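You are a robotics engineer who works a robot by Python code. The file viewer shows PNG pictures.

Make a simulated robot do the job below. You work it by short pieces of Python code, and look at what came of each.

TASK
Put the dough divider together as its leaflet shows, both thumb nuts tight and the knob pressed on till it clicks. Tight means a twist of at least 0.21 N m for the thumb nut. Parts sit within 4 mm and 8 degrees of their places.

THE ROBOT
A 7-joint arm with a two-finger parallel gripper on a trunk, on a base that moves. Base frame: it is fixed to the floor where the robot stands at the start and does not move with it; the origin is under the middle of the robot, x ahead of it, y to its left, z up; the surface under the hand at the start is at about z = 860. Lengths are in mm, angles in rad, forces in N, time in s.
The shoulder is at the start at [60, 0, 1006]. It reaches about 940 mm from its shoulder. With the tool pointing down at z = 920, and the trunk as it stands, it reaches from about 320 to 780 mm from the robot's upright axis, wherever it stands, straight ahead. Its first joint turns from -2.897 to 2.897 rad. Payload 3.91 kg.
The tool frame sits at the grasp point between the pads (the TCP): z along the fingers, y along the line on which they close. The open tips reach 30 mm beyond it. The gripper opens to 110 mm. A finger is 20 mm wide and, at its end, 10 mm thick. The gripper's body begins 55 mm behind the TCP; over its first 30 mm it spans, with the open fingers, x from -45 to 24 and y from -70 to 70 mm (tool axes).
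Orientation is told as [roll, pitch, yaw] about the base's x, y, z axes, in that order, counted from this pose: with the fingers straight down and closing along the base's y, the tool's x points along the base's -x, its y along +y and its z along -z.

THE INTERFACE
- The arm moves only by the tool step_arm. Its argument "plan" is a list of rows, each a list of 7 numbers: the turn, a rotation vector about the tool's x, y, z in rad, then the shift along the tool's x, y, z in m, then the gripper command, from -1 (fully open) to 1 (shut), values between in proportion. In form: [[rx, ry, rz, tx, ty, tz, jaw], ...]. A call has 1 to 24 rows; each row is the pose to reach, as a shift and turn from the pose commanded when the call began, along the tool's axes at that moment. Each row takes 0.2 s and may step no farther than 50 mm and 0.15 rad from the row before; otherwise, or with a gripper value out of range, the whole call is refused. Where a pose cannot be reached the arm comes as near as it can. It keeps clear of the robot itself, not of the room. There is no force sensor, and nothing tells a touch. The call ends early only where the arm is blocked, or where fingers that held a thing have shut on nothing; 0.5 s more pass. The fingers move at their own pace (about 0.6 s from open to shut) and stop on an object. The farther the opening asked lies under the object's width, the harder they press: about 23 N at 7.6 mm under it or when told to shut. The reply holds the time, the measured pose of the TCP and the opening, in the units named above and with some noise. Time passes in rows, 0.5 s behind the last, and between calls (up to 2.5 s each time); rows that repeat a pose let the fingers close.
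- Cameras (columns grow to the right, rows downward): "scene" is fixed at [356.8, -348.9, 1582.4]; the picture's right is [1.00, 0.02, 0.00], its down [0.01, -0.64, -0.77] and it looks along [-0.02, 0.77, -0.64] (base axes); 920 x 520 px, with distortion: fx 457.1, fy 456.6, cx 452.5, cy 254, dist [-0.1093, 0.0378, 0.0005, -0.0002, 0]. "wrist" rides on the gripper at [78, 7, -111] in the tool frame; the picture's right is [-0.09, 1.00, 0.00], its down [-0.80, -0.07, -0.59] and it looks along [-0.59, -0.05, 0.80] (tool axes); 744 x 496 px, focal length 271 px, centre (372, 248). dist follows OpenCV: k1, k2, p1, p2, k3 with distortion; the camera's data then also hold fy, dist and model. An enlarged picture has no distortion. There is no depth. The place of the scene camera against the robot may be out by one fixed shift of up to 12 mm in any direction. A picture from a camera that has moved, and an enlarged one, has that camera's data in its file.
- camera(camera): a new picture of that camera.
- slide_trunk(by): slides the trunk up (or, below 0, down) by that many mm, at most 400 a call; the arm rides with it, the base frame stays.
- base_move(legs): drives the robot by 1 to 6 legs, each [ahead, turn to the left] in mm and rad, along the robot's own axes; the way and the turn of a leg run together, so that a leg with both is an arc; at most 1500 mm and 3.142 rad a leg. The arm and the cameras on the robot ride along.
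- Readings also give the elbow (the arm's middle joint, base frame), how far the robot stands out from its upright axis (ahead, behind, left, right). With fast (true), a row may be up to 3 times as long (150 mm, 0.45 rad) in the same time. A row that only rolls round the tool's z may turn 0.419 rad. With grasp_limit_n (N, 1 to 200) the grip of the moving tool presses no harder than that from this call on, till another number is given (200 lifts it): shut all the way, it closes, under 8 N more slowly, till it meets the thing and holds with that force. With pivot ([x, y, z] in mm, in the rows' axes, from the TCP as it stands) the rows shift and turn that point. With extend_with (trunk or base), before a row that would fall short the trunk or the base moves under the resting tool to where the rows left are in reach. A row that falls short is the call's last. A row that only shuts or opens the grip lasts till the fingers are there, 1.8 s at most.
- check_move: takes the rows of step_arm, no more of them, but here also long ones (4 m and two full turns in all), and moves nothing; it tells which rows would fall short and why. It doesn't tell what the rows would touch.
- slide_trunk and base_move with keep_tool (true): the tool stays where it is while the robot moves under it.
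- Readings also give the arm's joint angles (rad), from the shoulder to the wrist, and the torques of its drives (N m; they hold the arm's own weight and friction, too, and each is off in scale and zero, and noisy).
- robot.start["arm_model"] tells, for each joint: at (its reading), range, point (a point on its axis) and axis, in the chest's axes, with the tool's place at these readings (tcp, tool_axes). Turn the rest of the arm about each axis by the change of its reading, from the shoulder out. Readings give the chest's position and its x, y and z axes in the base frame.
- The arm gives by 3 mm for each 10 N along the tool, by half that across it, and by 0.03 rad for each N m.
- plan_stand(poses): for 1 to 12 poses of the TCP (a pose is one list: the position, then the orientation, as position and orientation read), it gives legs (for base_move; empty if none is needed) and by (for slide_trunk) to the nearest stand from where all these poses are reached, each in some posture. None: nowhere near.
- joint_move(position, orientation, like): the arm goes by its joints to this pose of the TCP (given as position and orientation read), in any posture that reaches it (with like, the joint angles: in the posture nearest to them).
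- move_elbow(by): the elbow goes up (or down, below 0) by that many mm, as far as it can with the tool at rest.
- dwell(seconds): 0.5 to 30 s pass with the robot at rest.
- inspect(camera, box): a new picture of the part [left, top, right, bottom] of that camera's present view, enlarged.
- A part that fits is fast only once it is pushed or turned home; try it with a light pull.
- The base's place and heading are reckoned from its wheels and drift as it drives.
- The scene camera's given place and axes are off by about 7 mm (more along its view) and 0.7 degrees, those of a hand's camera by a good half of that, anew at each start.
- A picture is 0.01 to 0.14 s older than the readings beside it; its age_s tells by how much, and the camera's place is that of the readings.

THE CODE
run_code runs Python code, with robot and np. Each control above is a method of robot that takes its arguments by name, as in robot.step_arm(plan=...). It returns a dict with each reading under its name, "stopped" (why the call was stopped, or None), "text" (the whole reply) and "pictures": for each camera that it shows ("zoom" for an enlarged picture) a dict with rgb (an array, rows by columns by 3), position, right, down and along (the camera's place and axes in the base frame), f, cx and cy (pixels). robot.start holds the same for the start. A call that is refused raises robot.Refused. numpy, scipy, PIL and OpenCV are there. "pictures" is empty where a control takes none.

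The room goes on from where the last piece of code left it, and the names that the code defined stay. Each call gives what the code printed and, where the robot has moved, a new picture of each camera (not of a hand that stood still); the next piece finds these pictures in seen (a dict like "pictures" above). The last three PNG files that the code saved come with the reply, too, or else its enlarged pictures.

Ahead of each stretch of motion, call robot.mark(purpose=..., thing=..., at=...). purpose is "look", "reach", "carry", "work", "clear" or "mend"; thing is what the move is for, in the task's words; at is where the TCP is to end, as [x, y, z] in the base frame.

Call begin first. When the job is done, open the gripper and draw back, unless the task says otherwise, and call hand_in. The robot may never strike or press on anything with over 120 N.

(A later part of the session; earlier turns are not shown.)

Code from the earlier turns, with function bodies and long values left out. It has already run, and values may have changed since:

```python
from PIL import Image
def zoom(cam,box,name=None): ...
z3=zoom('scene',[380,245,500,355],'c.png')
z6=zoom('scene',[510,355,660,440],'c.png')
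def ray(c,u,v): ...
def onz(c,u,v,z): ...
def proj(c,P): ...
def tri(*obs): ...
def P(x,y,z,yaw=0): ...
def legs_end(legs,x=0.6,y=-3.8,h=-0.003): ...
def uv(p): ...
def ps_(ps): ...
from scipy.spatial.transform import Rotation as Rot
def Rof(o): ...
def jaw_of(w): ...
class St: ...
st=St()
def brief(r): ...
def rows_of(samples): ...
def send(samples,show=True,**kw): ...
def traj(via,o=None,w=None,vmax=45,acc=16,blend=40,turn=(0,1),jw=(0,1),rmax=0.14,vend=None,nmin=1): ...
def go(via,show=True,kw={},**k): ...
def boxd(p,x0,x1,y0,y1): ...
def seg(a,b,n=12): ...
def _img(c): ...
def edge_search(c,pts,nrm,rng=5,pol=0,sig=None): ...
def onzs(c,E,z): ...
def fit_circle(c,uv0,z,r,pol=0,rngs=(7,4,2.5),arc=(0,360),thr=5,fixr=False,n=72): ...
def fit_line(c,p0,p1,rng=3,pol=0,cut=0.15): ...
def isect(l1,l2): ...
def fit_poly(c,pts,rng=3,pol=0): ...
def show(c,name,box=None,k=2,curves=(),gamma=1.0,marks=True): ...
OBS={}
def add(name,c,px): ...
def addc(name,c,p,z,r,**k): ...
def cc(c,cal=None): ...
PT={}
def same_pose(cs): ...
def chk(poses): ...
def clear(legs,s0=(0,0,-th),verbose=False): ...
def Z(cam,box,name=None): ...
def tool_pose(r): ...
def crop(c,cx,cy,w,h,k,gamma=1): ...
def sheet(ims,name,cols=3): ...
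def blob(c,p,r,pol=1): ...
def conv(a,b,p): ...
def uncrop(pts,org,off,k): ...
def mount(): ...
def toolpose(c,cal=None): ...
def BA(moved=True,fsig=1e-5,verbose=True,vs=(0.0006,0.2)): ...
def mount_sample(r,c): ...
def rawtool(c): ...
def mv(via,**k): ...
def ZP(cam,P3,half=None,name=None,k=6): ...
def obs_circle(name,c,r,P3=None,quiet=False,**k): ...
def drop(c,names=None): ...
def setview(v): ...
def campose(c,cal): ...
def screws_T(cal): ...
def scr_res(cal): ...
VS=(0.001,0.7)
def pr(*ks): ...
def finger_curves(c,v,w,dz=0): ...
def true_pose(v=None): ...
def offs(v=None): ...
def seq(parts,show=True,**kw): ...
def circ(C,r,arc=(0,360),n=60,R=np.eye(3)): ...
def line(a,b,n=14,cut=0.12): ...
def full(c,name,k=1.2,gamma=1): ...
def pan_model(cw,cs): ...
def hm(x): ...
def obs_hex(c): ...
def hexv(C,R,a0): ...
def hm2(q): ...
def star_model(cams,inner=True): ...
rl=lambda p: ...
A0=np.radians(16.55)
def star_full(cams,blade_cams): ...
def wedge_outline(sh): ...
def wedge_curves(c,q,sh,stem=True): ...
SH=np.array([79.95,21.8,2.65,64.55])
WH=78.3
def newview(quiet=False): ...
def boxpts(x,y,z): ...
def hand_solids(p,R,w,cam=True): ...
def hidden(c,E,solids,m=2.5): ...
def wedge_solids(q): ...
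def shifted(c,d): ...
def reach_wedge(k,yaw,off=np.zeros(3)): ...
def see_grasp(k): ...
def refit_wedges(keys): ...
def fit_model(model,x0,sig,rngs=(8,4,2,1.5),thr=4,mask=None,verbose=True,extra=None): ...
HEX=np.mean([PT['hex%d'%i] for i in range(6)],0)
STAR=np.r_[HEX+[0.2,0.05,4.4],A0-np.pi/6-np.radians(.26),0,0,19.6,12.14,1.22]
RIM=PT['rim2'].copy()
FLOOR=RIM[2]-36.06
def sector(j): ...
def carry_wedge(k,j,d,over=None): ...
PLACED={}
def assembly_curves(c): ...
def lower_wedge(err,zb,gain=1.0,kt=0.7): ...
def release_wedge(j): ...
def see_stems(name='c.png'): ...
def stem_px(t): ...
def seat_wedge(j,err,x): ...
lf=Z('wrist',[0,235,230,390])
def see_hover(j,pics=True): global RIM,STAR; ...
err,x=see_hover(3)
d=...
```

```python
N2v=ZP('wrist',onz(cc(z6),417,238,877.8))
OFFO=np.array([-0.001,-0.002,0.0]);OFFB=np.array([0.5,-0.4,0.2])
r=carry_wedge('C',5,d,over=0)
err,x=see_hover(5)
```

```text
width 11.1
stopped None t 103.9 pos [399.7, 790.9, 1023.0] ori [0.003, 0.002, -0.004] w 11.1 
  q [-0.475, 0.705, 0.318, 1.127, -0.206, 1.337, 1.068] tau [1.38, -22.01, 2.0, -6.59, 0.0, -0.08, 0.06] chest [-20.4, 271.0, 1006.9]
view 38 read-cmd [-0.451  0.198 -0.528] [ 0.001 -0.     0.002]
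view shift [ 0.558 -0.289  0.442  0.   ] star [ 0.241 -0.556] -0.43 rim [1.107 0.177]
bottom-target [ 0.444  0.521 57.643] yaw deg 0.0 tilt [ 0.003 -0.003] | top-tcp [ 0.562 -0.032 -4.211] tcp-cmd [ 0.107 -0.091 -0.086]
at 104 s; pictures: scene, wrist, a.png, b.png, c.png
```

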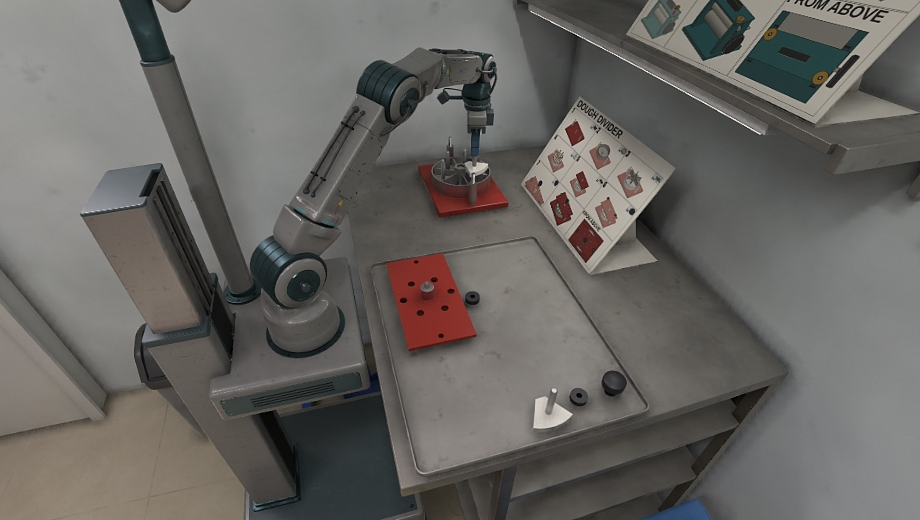

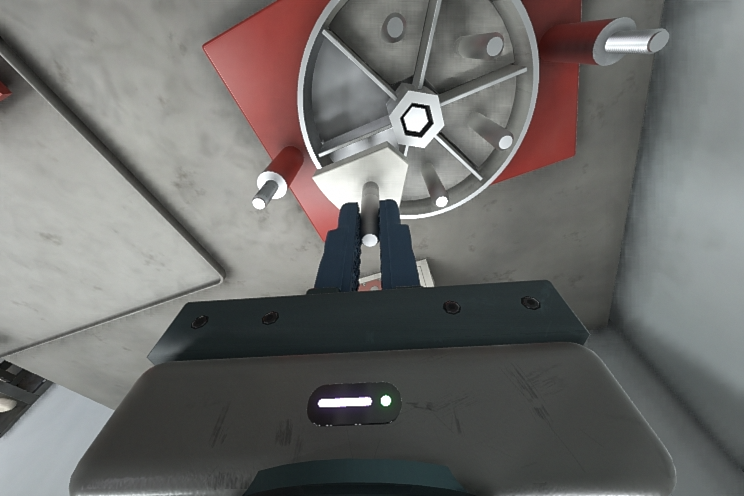

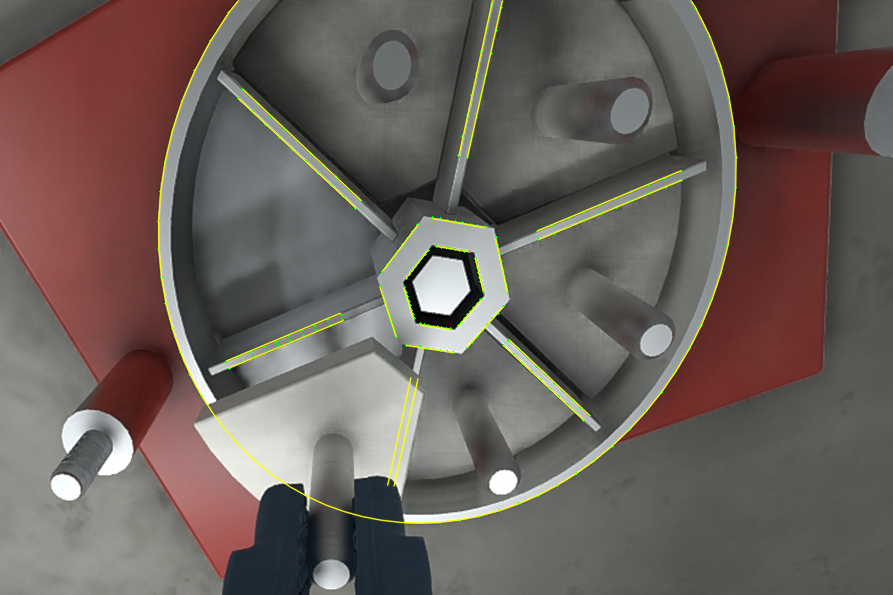

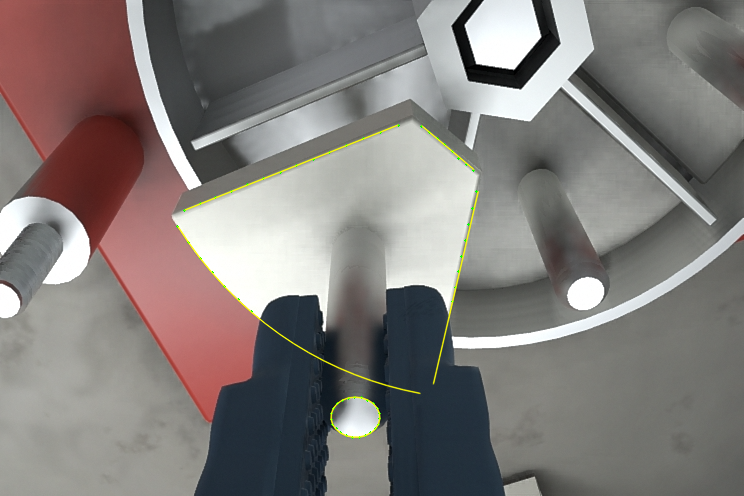

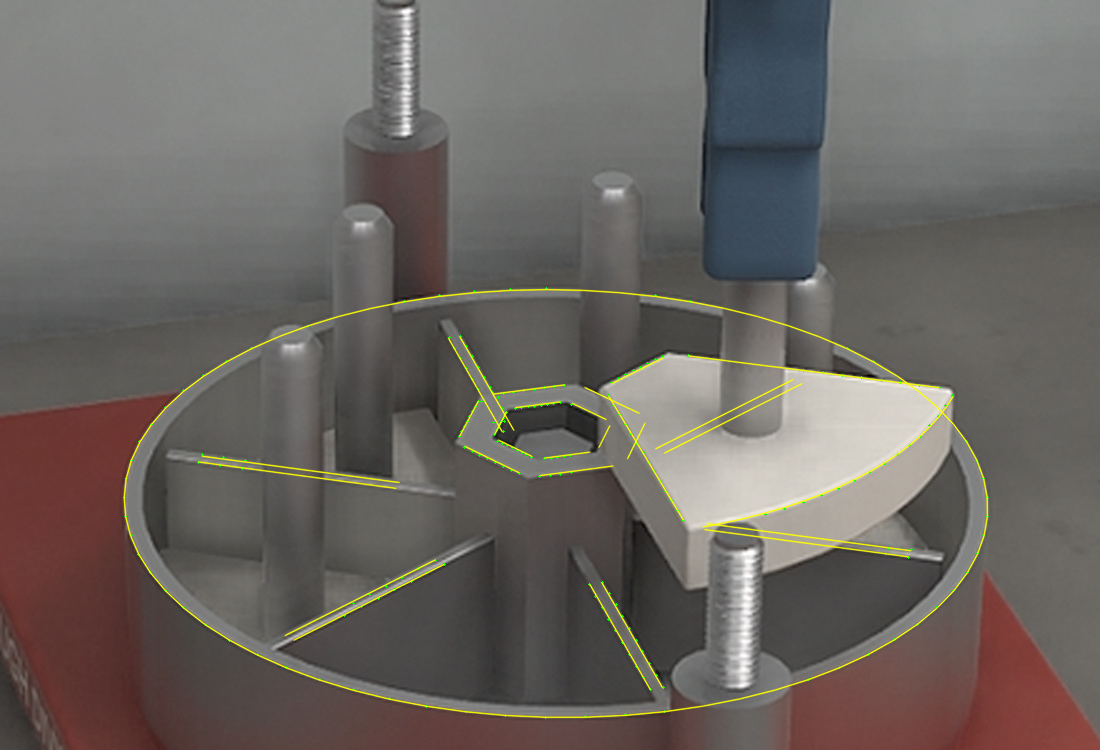

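```python
if seat_wedge(5,err,x):
    release_wedge(5)
    r=reach_wedge('F',np.radians(45),off=np.array([-0.3,-0.6,0.6]))
    d=see_grasp('F');see_stems()
```

```text
stopped None t 105.8 pos [399.7, 788.4, 966.7] ori [0.003, 0.002, -0.004] w 11.1 
  q [-0.471, 0.737, 0.302, 1.236, -0.213, 1.197, 1.077] tau [1.11, -22.29, 1.86, -5.75, -0.03, 0.07, 0.09] chest [-20.4, 270.9, 1006.9]
view 39 read-cmd [ 0.911 -1.283  0.527] [ 0.004 -0.002  0.002]
stem shift in hand [-0.004 -0.009 -0.   ] 0.02507888844524908 0.030082442065098913 dz 0.5272802288295679
stopped None t 112.0 pos [516.9, 76.5, 943.8] ori [0.004, -0.001, 0.786] w 28.0 
  q [0.817, 0.511, 0.14, 1.681, -0.082, 0.96, -1.134] tau [0.95, -18.76, 0.94, -5.47, -0.01, -0.06, 0.14] chest [-20.3, 270.6, 1007.1]
view 41 read-cmd [ 2.108 -2.493 -0.207] [ 0.004  0.    -0.   ]
fit [514.456  77.126 941.35   -1.222  -0.     -0.001] sd [0.054 0.048 0.101 0.001 0.001 0.001] inl 11/14 14/14 6/6 2/2 24/24
stem top - tcp [-2.18   1.435 -2.721] yaw diff -0.0041941189390009015
stem 1 [-0.195  0.803] 0.15 72
stem 2 [ 1.088 -0.515] 0.07 18
stem 0 [-0.592 -1.463] 0.07 72
stem 3 [ 1.335 -0.058] 0.03 5
stem 5 [-0.111 -2.522] 0.06 72
at 112 s; pictures: scene, wrist, a.png, c.png
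```

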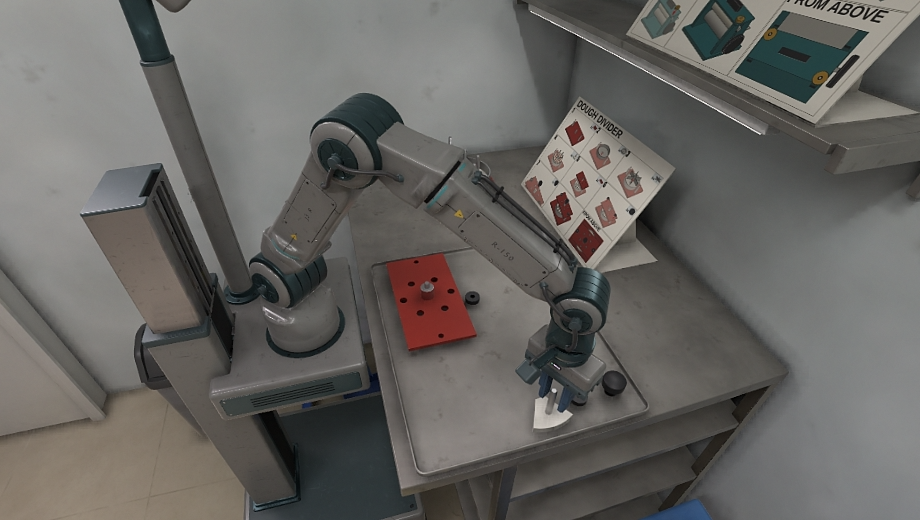

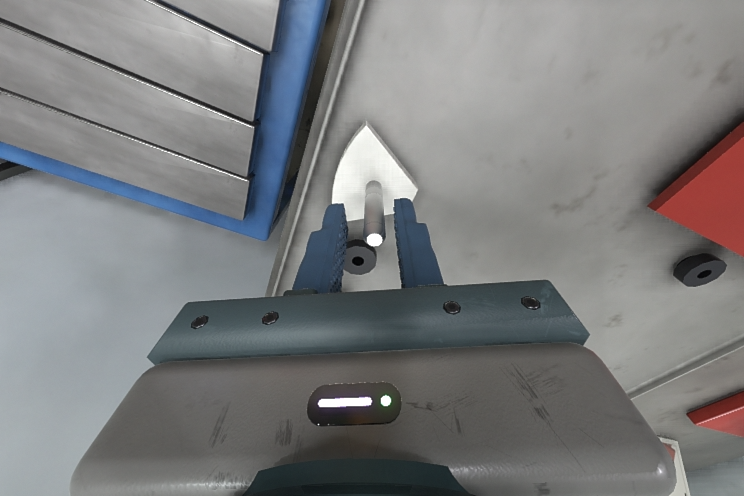

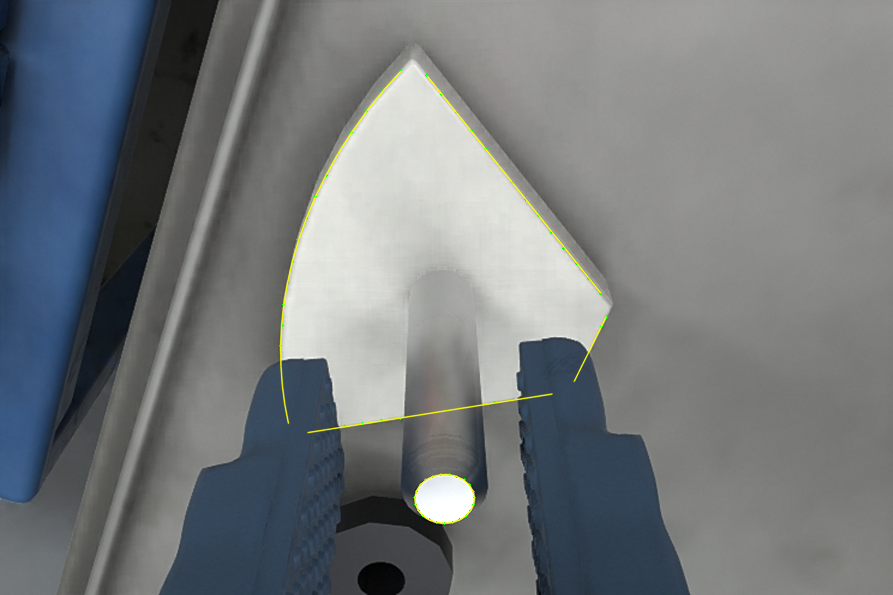

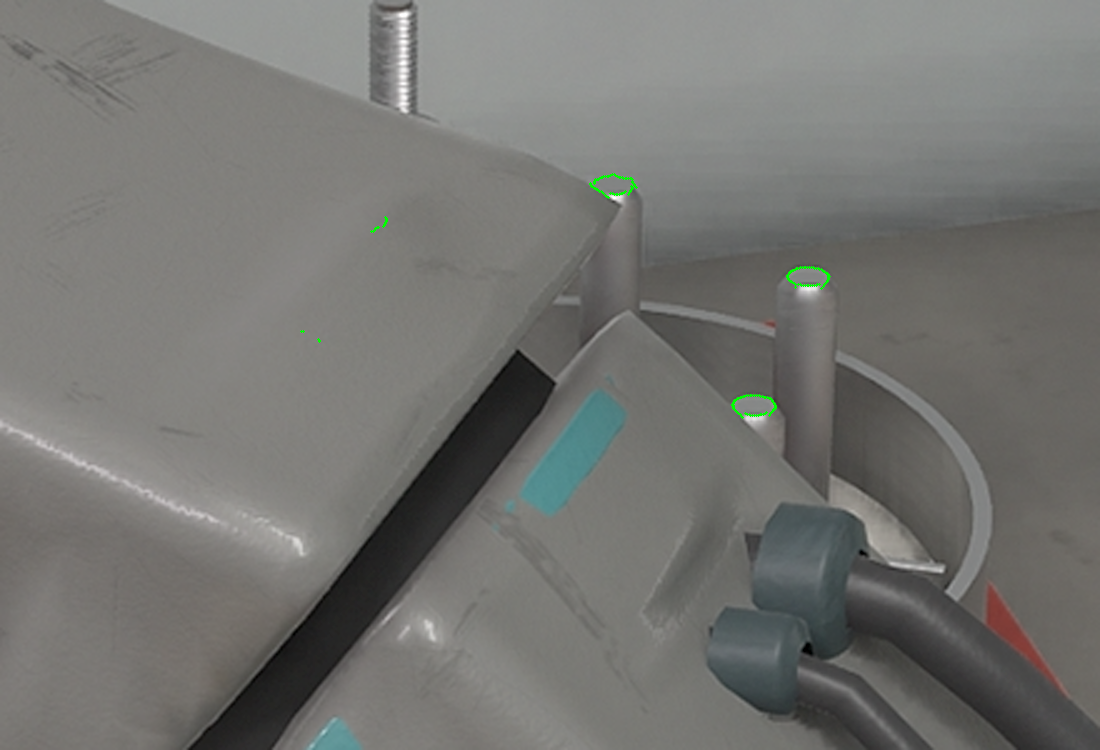

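```python
PT['nut2']=fit_circle(cc(z6),(417,238),PT['nut1'][2],5.24,pol=1,rngs=(3,1.5))['C']
e=ZP('wrist',PT['nut2']);obs_circle('nut2',e,5.24,pol=1,rngs=(5,2,1.5));obs_circle('nut2',z6,5.24,pol=1,rngs=(2,1.5))
e=ZP('wrist',PT['nut1']);obs_circle('nut1',e,5.24,pol=1,rngs=(5,2,1.5))
r=carry_wedge('F',4,d,over=0)
err,x=see_hover(4)
```

```text
nut2 r 5.29 mad 0.01 72 C [573.912 109.387 877.834] d [ 0.632 -0.216]
nut2 r 5.28 mad 0.02 72 C [573.28  109.603 877.834] d [-0.  0.]
nut1 r 5.28 mad 0.02 72 C [389.19  355.236 877.834] d [-0.055  0.691]
width 10.9
stopped None t 117.6 pos [350.8, 774.5, 1024.5] ori [0.004, 0.004, 0.194] w 10.9 
  q [-0.394, 0.606, 0.487, 1.335, -0.278, 1.267, 0.995] tau [0.99, -20.59, 2.82, -6.38, 0.09, -0.07, 0.04] chest [-20.4, 270.9, 1006.4]
view 43 read-cmd [ 0.921 -1.198  0.442] [0.003 0.002 0.004]
view shift [-0.226 -0.125  0.647 -0.002] star [-0.166 -0.601] -0.85 rim [1.095 0.287]
bottom-target [ 0.38  -1.146 59.824] yaw deg 0.66 tilt [0.003 0.002] | top-tcp [-0.427 -0.326 -3.205] tcp-cmd [ 0.695 -1.323  1.089]
at 118 s; pictures: scene, wrist, a.png, b.png, c.png
```

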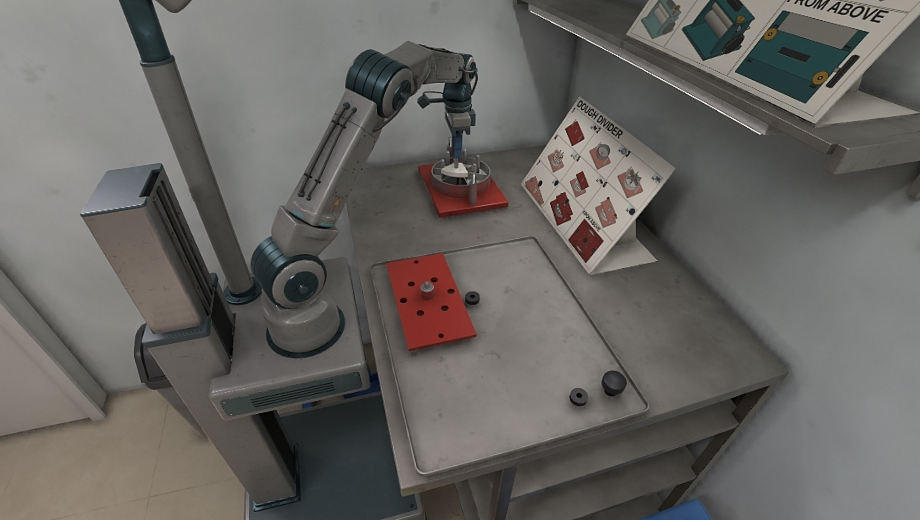

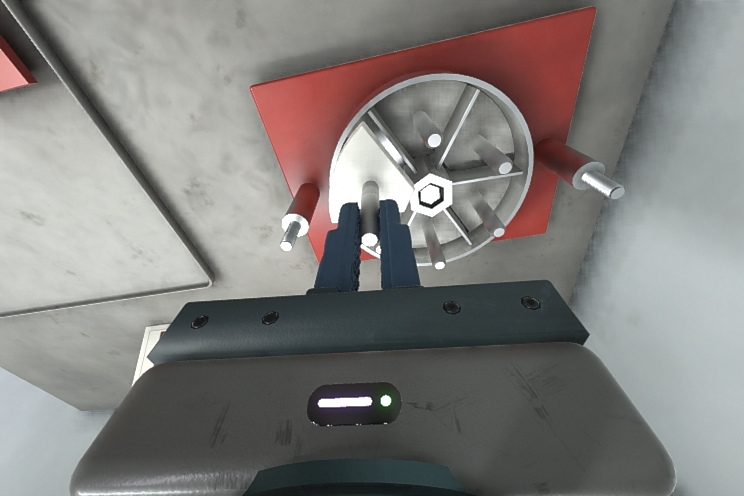

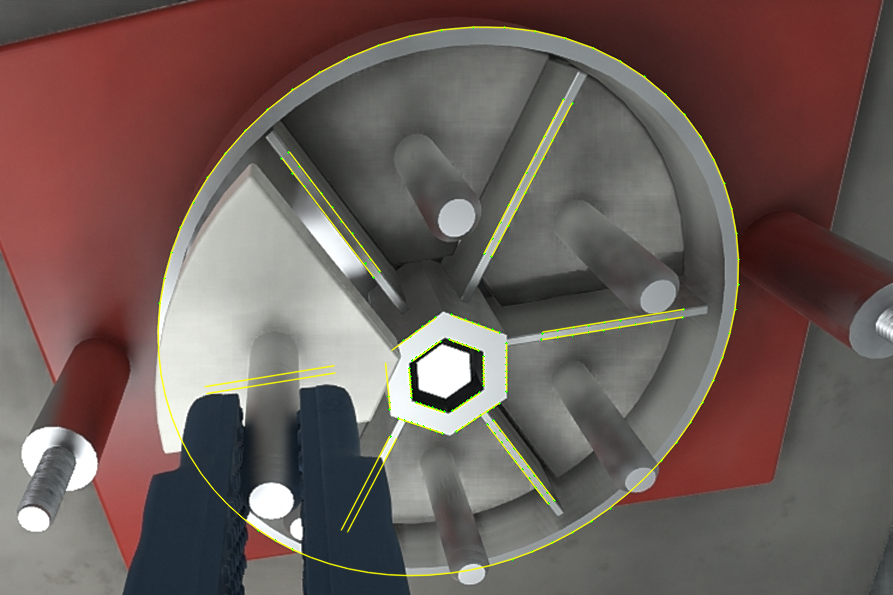

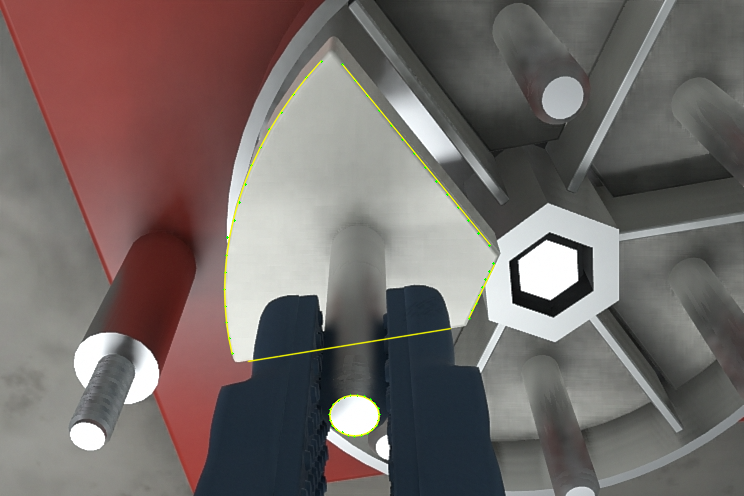

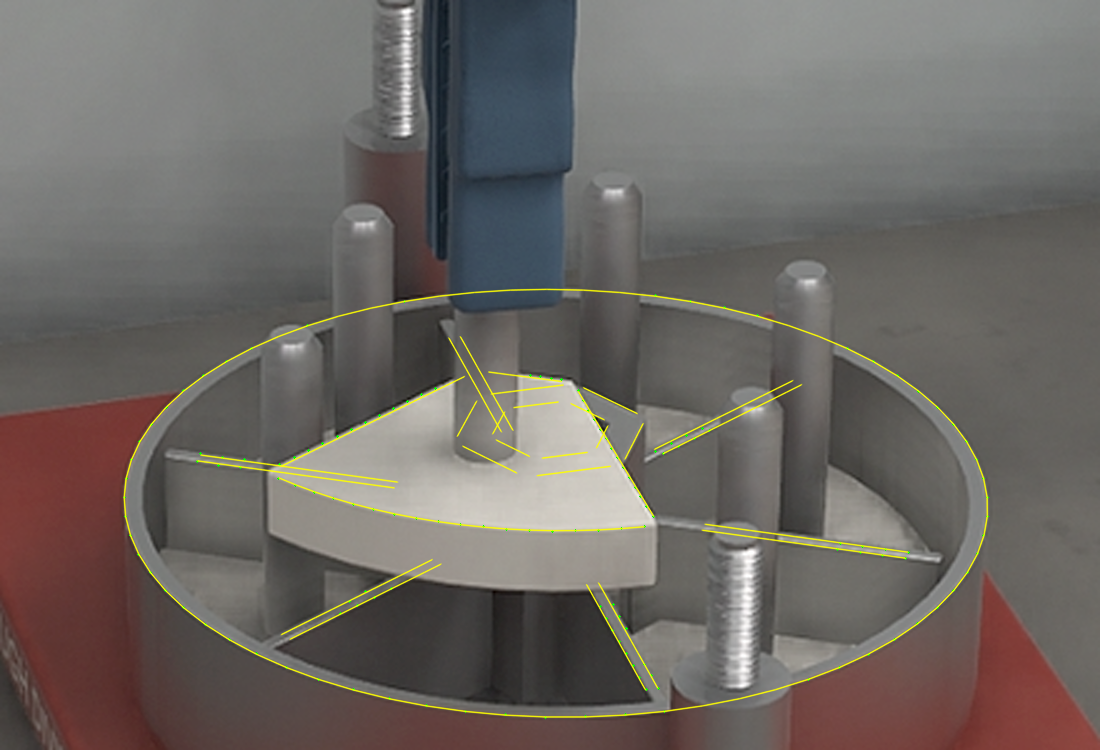

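```python
def stems_stereo(x,js):
    s=ZP('scene',HEX+[0,0,10])
    for j in js:
        q=PLACED[j];e=ZP('wrist',q[:3]);ce=shifted(cc(e),x[6:10]);f=fit_circle(ce,proj(ce,q[:3])[0],q[2],4.03,rngs=(14,6,2,1.5),fixr=True,pol=-1)
        g=obs_circle(None,s,4.03,f['C'],rngs=(2,1.5),fixr=True,thr=2,quiet=True);X,ee=tri((ce,*f['px']),(cc(s),*g['px']))
        a=A0+j*np.pi/3;print('stem',j,f['C'][:2]-HEX[:2]-52*np.array([np.cos(a),np.sin(a)]),round(f['mad'],2),'tri',X-np.r_[HEX[:2]+52*np.array([np.cos(a),np.sin(a)]),0],np.round(ee,2))
stems_stereo(x,[0,1,2,3])
r=lower_wedge(err,39.5,kt=0.4)
err,x=see_hover(4)
```

```text
stem 0 [-0.486 -1.288] 0.02 tri [ -0.553  -1.32  962.141] [0.07 0.07]
stem 1 [-0.193  0.361] 0.02 tri [ -0.221   0.361 962.091] [0.06 0.06]
stem 2 [0.009 0.099] 0.03 tri [ -0.028   0.129 962.049] [0.07 0.07]
stem 3 [-0.539 -0.263] 0.03 tri [ -0.545  -0.239 962.026] [0.04 0.04]
stopped None t 118.9 pos [349.1, 776.8, 1003.9] ori [-0.006, 0.005, 0.179] w 10.9 
  q [-0.408, 0.63, 0.473, 1.354, -0.288, 1.232, 1.019] tau [0.72, -20.62, 2.77, -6.24, -0.05, -0.04, 0.11] chest [-20.4, 271.0, 1006.4]
view 44 read-cmd [ 0.374 -0.278  0.319] [-0.006  0.003 -0.001]
view shift [-0.174  0.56  -0.116 -0.002] star [-0.407 -0.594] -1.02 rim [1.063 0.269]
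bottom-target [ 0.003  0.7   38.633] yaw deg -0.27 tilt [-0.009 -0.   ] | top-tcp [-0.421 -0.349 -3.188] tcp-cmd [0.2   0.283 0.202]
at 119 s; pictures: scene, wrist, a.png, b.png, c.png
```

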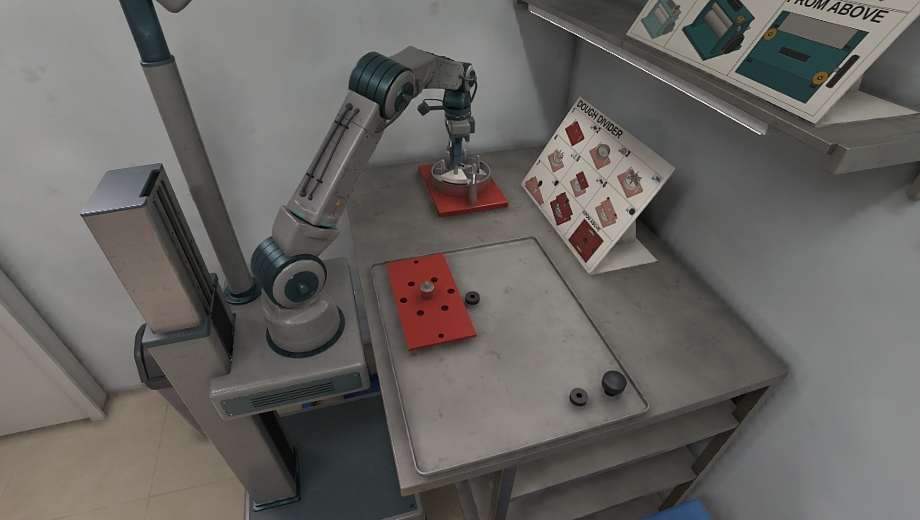

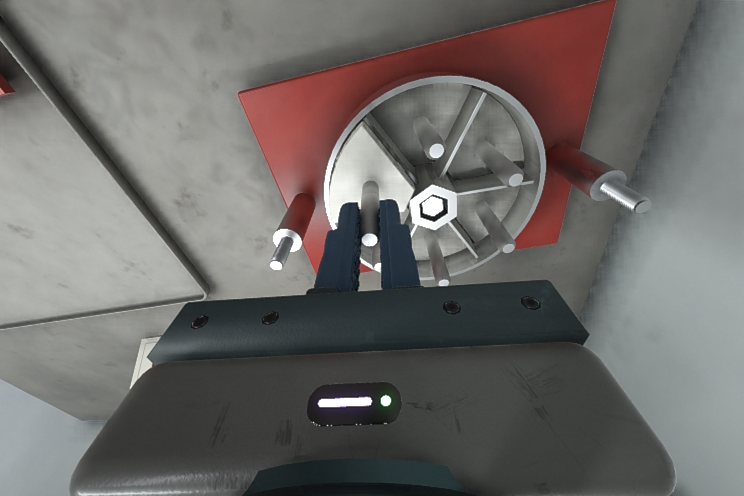

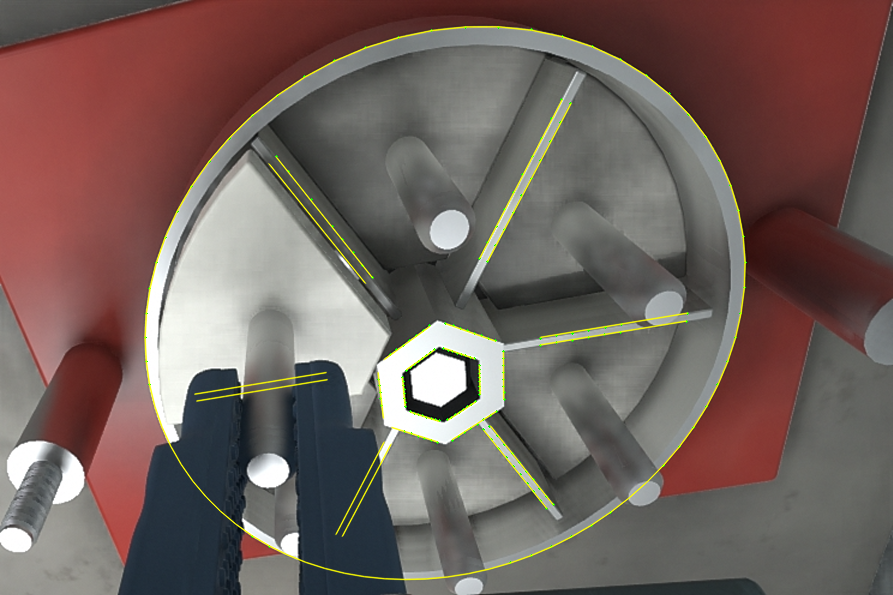

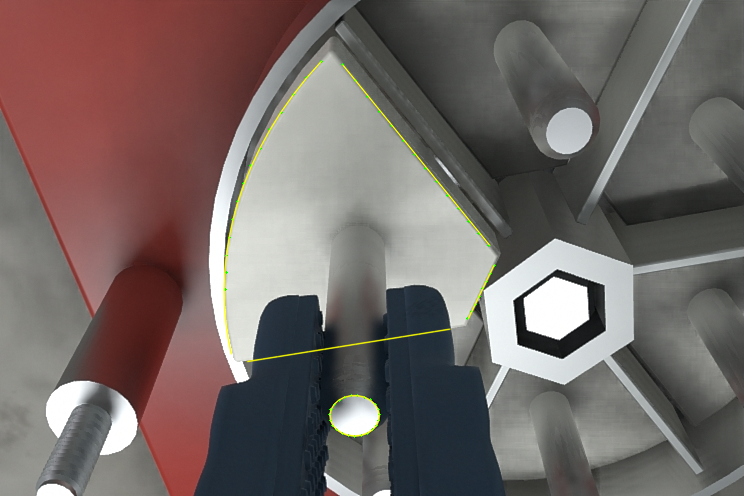

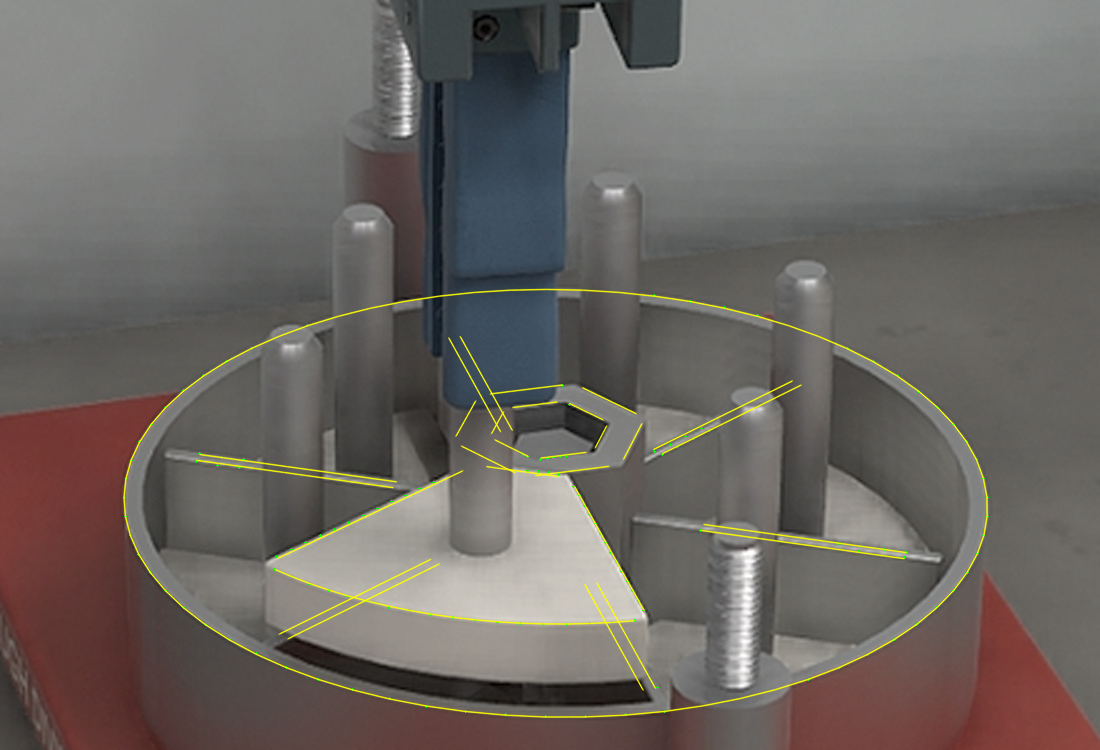

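```python
e0=np.zeros(6);e0[2]=err[2]
if seat_wedge(4,e0,x):
    release_wedge(4)
    TPC=(PT['hf']+PT['hn'])/2;G=np.r_[TPC[:2],915.3]
    chk([[*st.p[:2],1022,st.o[2]],[G[0],G[1],985,A0],[*G,A0]])
```

```text
stopped None t 120.4 pos [349.5, 776.4, 966.2] ori [-0.006, 0.005, 0.179] w 10.9 
  q [-0.398, 0.665, 0.482, 1.417, -0.319, 1.143, 1.045] tau [0.71, -20.89, 2.95, -5.77, 0.06, 0.01, 0.07] chest [-20.3, 270.9, 1006.9]
view 45 read-cmd [-0.035 -1.292  0.984] [-0.005  0.003 -0.001]
stem shift in hand [ 0.007 -0.001  0.   ] 0.014633863738860331 0.032604677170670504 dz 0.984162033942539
[np.float64(293.0225965932181), np.float64(349.56991526180985), np.float64(915.3), np.float64(0.28885199120506155)] every row is in reach
at 122 s; pictures: scene, wrist, 250_zoom.png, 253_zoom.png
```

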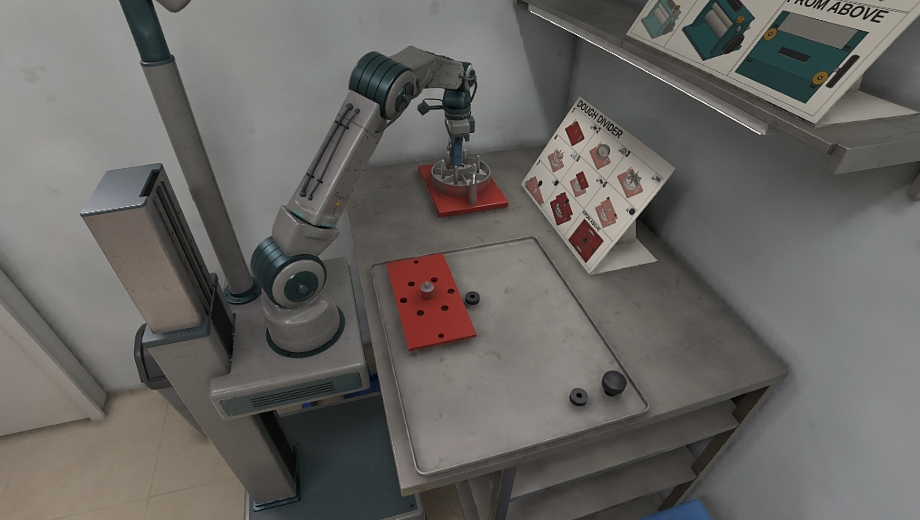

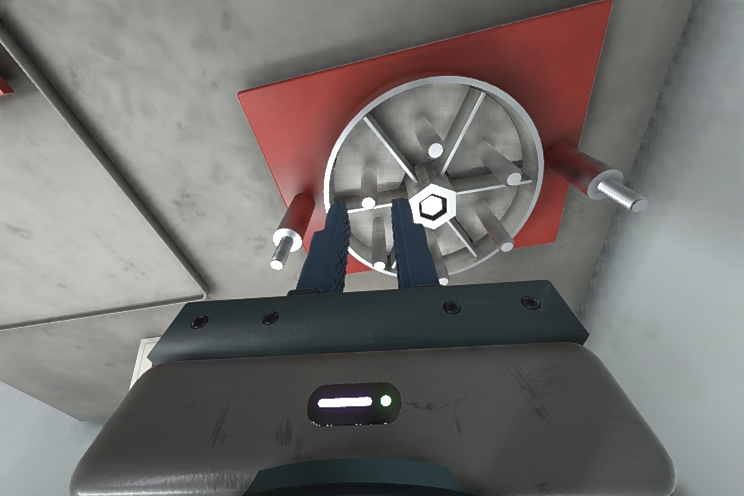

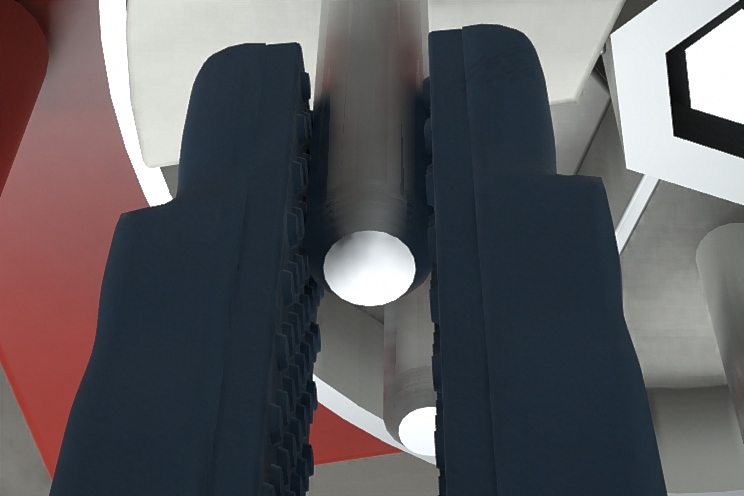

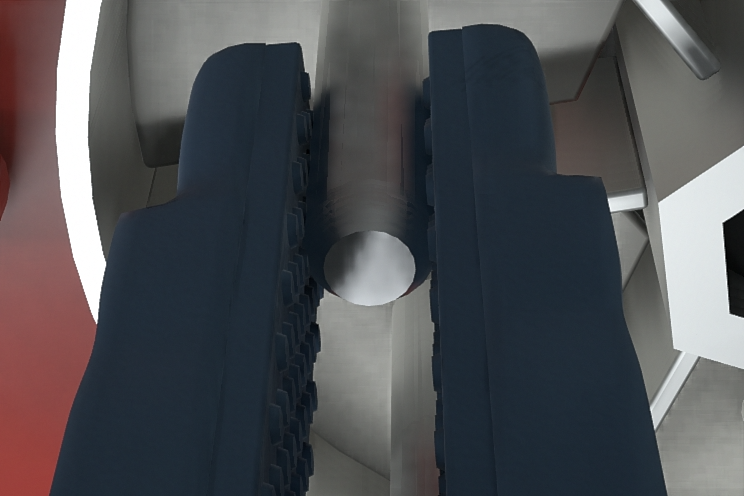

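```python
W=newview()
for k in ('stud_n','stud_f'):
    e=ZP('wrist',PT[k]-[0,0,12]);obs_circle(k,e,4.0,rngs=(8,3,1.5),pol=-1)
HP=np.array([PT['hex%d'%i] for i in range(6)])-HEX
e=ZP('wrist',HEX);obs_hex(e)
SD=BA(vs=VS,fsig=0.003,verbose=False);HEX=np.mean([PT['hex%d'%i] for i in range(6)],0);print(HEX,(PT['stud_n']+PT['stud_f'])/2)
stems_stereo(np.zeros(10),[1,2,3,4,5])
TPC=(PT['hf']+PT['hn'])/2;G=np.r_[TPC[:2],915.5]
robot.mark(purpose='reach',thing='top plate of the dough divider',at=rl(G))
r=mv([st.p+[-2,-12,14],[G[0]+8,G[1]+10,985],G+[0,0,40],G],o=A0,w=46,blend=[30,32,10],vend=11,jw=(.1,.7))
W=newview()
```

```text
view 46 read-cmd [ 0.86  -1.24   0.819] [ 0.001  0.002 -0.   ]
stud_n r 4.44 mad 0.12 23 C [395.901 715.741 973.939] d [0.492 0.028]
stud_f r 4.01 mad 0.02 72 C [330.701 934.839 973.974] d [ 1.052 -1.214]
fit [ 1.09  -1.559] sd [0.013 0.012] inl 14/14 14/14 14/14 14/14 14/14 14/14
[362.657 824.948 930.514] [362.798 825.531 974.161]
stem 1 [0.042 1.51 ] 0.01 tri [ -0.084   1.417 962.193] [0.09 0.09]
stem 2 [-0.117  1.092] 0.01 tri [ -0.003   1.217 961.99 ] [0.05 0.05]
stem 3 [-0.72   0.341] 0.01 tri [ -0.589   0.374 962.174] [0.13 0.13]
stem 4 [-1.739  0.457] 0.03 tri [ -1.769   0.475 962.414] [0.09 0.09]
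stem 5 [ 0.49  -1.871] 0.03 tri [  0.117  -1.938 962.465] [0.09 0.09]
stopped None t 125.4 pos [292.6, 348.1, 916.9] ori [-0.004, -0.002, 0.287] w 43.9 
  q [0.257, -0.017, 0.194, 2.55, -0.002, 0.607, -0.051] tau [0.49, -6.51, 0.51, -3.9, -0.05, -0.09, 0.14] chest [-20.5, 270.8, 1006.9]
view 47 read-cmd [-0.36  -1.209  1.75 ] [-0.004 -0.002 -0.002]
at 125 s; pictures: scene, wrist, 264_zoom.png, 265_zoom.png, 266_zoom.png
```

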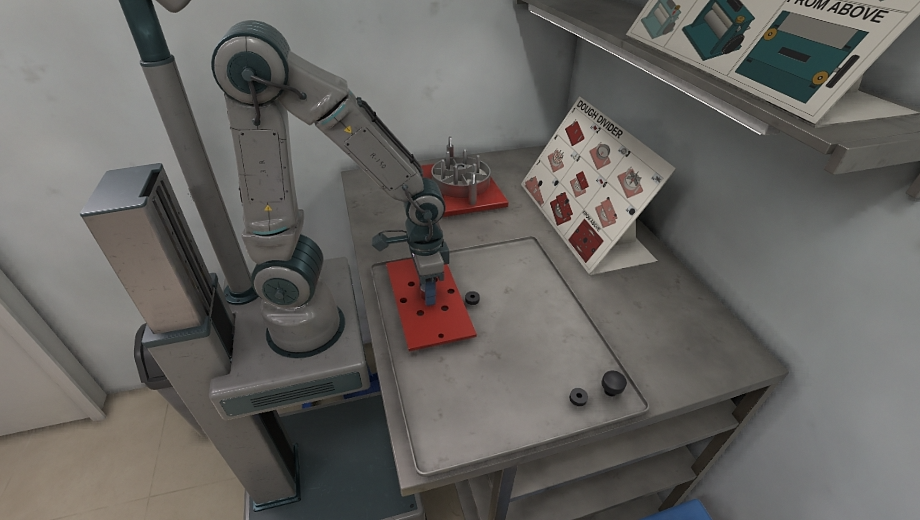

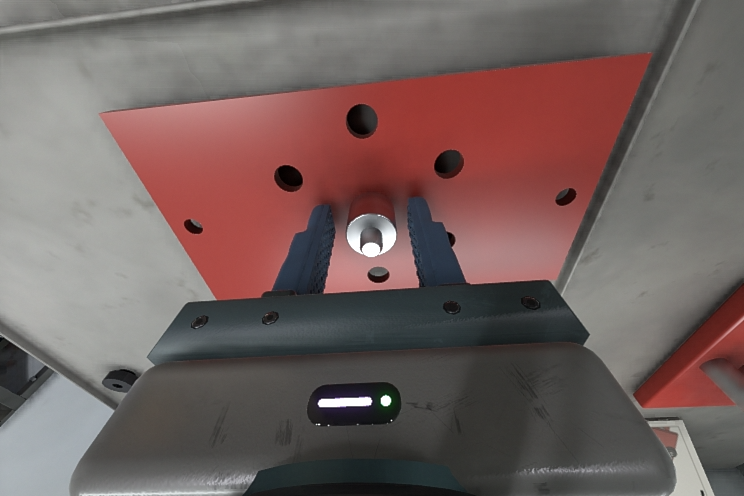

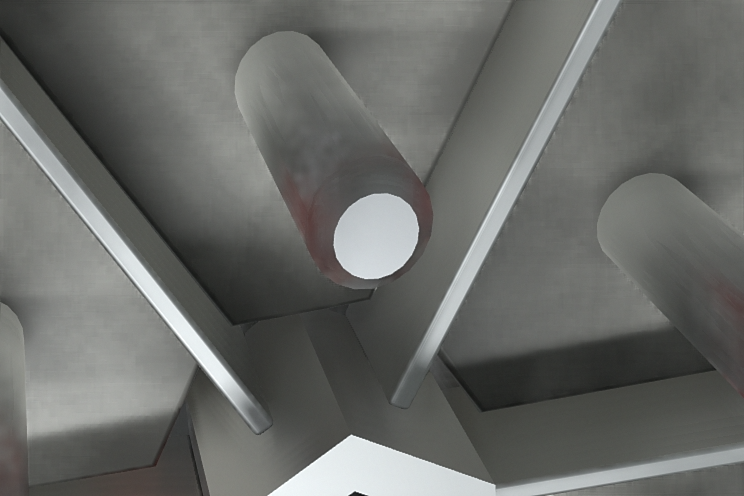

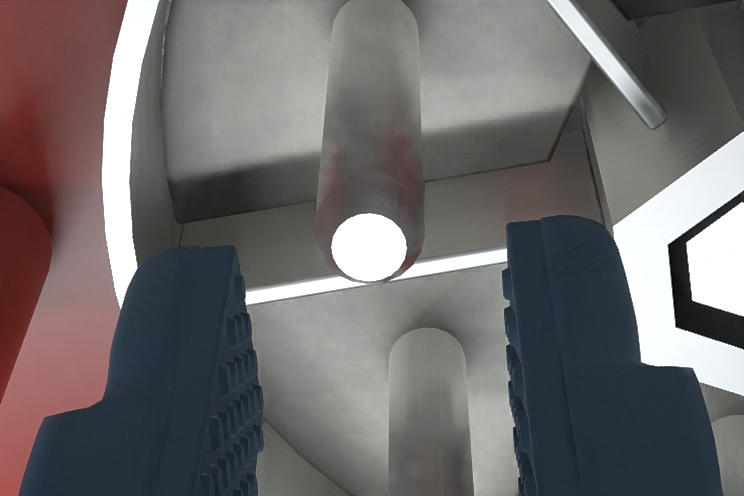

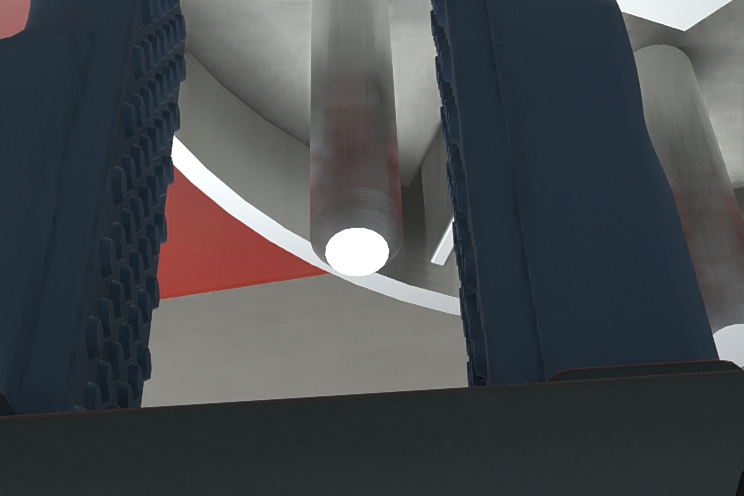

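```python
bad=[o[0] for o in OBS['stud_n'] if o[0].get('view')==46][0]
for k in ['stud_n']+['hex%d'%i for i in range(6)]: OBS[k]=[o for o in OBS[k] if o[0].get('view')!=46]
SD=BA(vs=VS,fsig=0.003,verbose=False);bad['_marks']=[]
obs_circle('stud_n',bad,4.0,rngs=(6,3,1.5),pol=-1)
a=Z('wrist',[170,90,410,290]);b=Z('wrist',[340,90,590,290])
for k,c,r_ in [('hn',a,5.6),('h4',a,8.05),('h3',a,8.05),('h2',b,8.05),('hf',b,5.6)]: obs_circle(k,c,r_,pol=1,rngs=(4,2,1.5))
obs_circle('boss',a,13.66,pol=-1,rngs=(4,2,1.5),arc=(50,340))
SD=BA(vs=VS,fsig=0.003);HEX=np.mean([PT['hex%d'%i] for i in range(6)],0);MID=(PT['stud_n']+PT['stud_f'])/2;print(HEX,MID)
TPC=(PT['hf']+PT['hn'])/2;p,o=true_pose();print('plate-tcp',TPC-p,'boss',PT['boss']-p,o,offs())
aP=np.arctan2(*(PT['hf']-PT['hn'])[[1,0]]);aS=np.arctan2(*(PT['stud_f']-PT['stud_n'])[[1,0]]);print(np.degrees([aP,aS]),np.linalg.norm(PT['hf']-PT['hn']),np.linalg.norm(PT['stud_f']-PT['stud_n']))
print([np.round(np.r_[np.linalg.norm((PT['h%d'%i]-TPC)[:2]),np.degrees(np.arctan2(*(PT['h%d'%i]-TPC)[[1,0]])-aP)%60],2) for i in range(1,7)])
cb=cc(b);t=fit_model(lambda q:[(cb,circ(PT['h2']-[0,0,q[0]],8.05,(0,110)),1)],[10],[2],rngs=(4,2,1.5));PTH=t[0]
e=Z('wrist',[310,190,434,273],'b.png');ce=cc(e);cs=cc(z3)
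pin=fit_model(lambda q:[(c,circ([PT['boss'][0],PT['boss'][1],q[0]],q[1]),-1) for c in (ce,cs)],[921.5,4.5],[2,1],rngs=(4,2,1.5));print('pin top above plate',pin[0]-TPC[2],'boss top',PT['boss'][2]-TPC[2])
see_stems();full(b,'a.png');full(e,'b.png')
```

```text
stud_n r 4.04 mad 0.02 72 C [395.96  714.358 973.907] d [ 0.431 -0.934]
hn r 5.68 mad 0.03 69 C [326.077 238.122 882.822] d [ 0.212 -0.833]
h4 r 8.09 mad 0.02 72 C [281.018 297.971 882.83 ] d [ 0.047 -0.666]
h3 r 8.11 mad 0.03 72 C [243.143 333.809 882.83 ] d [-0.058 -0.583]
h2 r 8.1 mad 0.02 72 C [255.255 384.499 882.843] d [-0.019 -0.483]
hf r 5.71 mad 0.02 72 C [260.227 459.112 882.852] d [-0.011 -0.344]
boss r 13.5 mad 0.08 58 C [293.068 348.725 908.262] d [ 0.033 -0.531]
w [-2.758 -4.918  1.01   1.371 -2.205 -3.927] +- [0.766 0.712 0.49  0.082 0.312 0.261]
s [ 1.428  1.849 -3.048 -0.323  1.935 13.41 ] +- [0.676 1.033 0.831 1.05  0.741 1.702]
T0 [-0.085 -0.045 -5.327 -0.113 -3.846 -0.001] +- [0.287 0.289 1.025 0.791 0.761 0.272]
f [0.423 0.437] x [-1.202 -0.09  -0.104 -1.694] outliers,rms ([], np.float64(0.25039962276979166)) 
scr [ 0.   0.1  0.1  0.2 -0.  -0.1  0.  -0.2 -0.2 -0.3 -0.  -0.2  0.   0.3  0.2  0.3 -0.1  0.  -0.   0.   0.   0.1 -0.  -0.1  0.5  0.1  0.2 -0.2 -0.2
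  0.1]
{0: [-1.2, 0.0, 1.7, 0.5, 0.2, -0.4], 1: [0.2, -0.4, -1.5, -0.5, -0.3, 0.4], 3: [-0.2, 0.5, 0.3, 0.3, 0.3, -0.1], 4: [0.0, -0.4, -0.2, -0.7, -0.5, 0.1], 6: [0.3, -0.0, 0.1, 0.1, 0.6, 0.1], 8: [0.1, 0.0, 0.1, -0.1, 0.4, 0.2], 10: [-0.0, 0.6, 0.1, -0.3, -0.4, 0.4], 12: [-0.1, -0.2, -0.2, 0.5, -0.5, 0.5], 13: [-0.2, 0.1, 0.2, -0.1, -0.3, -0.3], 15: [0.2, -0.2, -0.5, 0.5, -0.7, -0.0], 28: [-0.2, -0.1, 0.4, 0.1, -0.3, 0.1], 41: [-0.1, -0.0, -0.1, -0.0, 0.3, -0.4], 46: [0.5, 0.2, 0.1, -0.4, 0.9, -0.3], 47: [0.2, 0.1, -0.0, 0.1, 0.4, -0.2]}
[362.659 825.405 929.978] [362.592 825.297 974.034]
plate-tcp [  0.151   0.736 -34.077] boss [ 0.115  0.798 -8.696] [-0.004 -0.002  0.286] (array([-0.231, -0.777,  1.548]), array([-0.004, -0.002, -0.002]))
[106.582 106.601] 230.04742724611936 229.9106525561704
[array([52.04, 30.03]), array([52.03, 29.98]), array([52.01, 29.97]), array([51.99, 29.98]), array([51.96, 30.04]), array([51.99, 30.05])]
fit [7.813] sd [0.051] inl 23/23
fit [920.959   4.518] sd [0.018 0.009] inl 60/60 49/60
pin top above plate 37.987905587539444 boss top 25.38087439509502
stem 1 [-0.548  0.805] 0.16 72
stem 2 [-0.028 -0.029] 0.13 72
stem 0 [-0.576 -1.329] 0.07 72
stem 3 [-0.552 -0.357] 0.09 72
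stem 5 [-0.112 -2.357] 0.06 72
stem 4 [-1.939  0.21 ] 0.13 67
at 125 s; pictures: c.png, a.png, b.png
```

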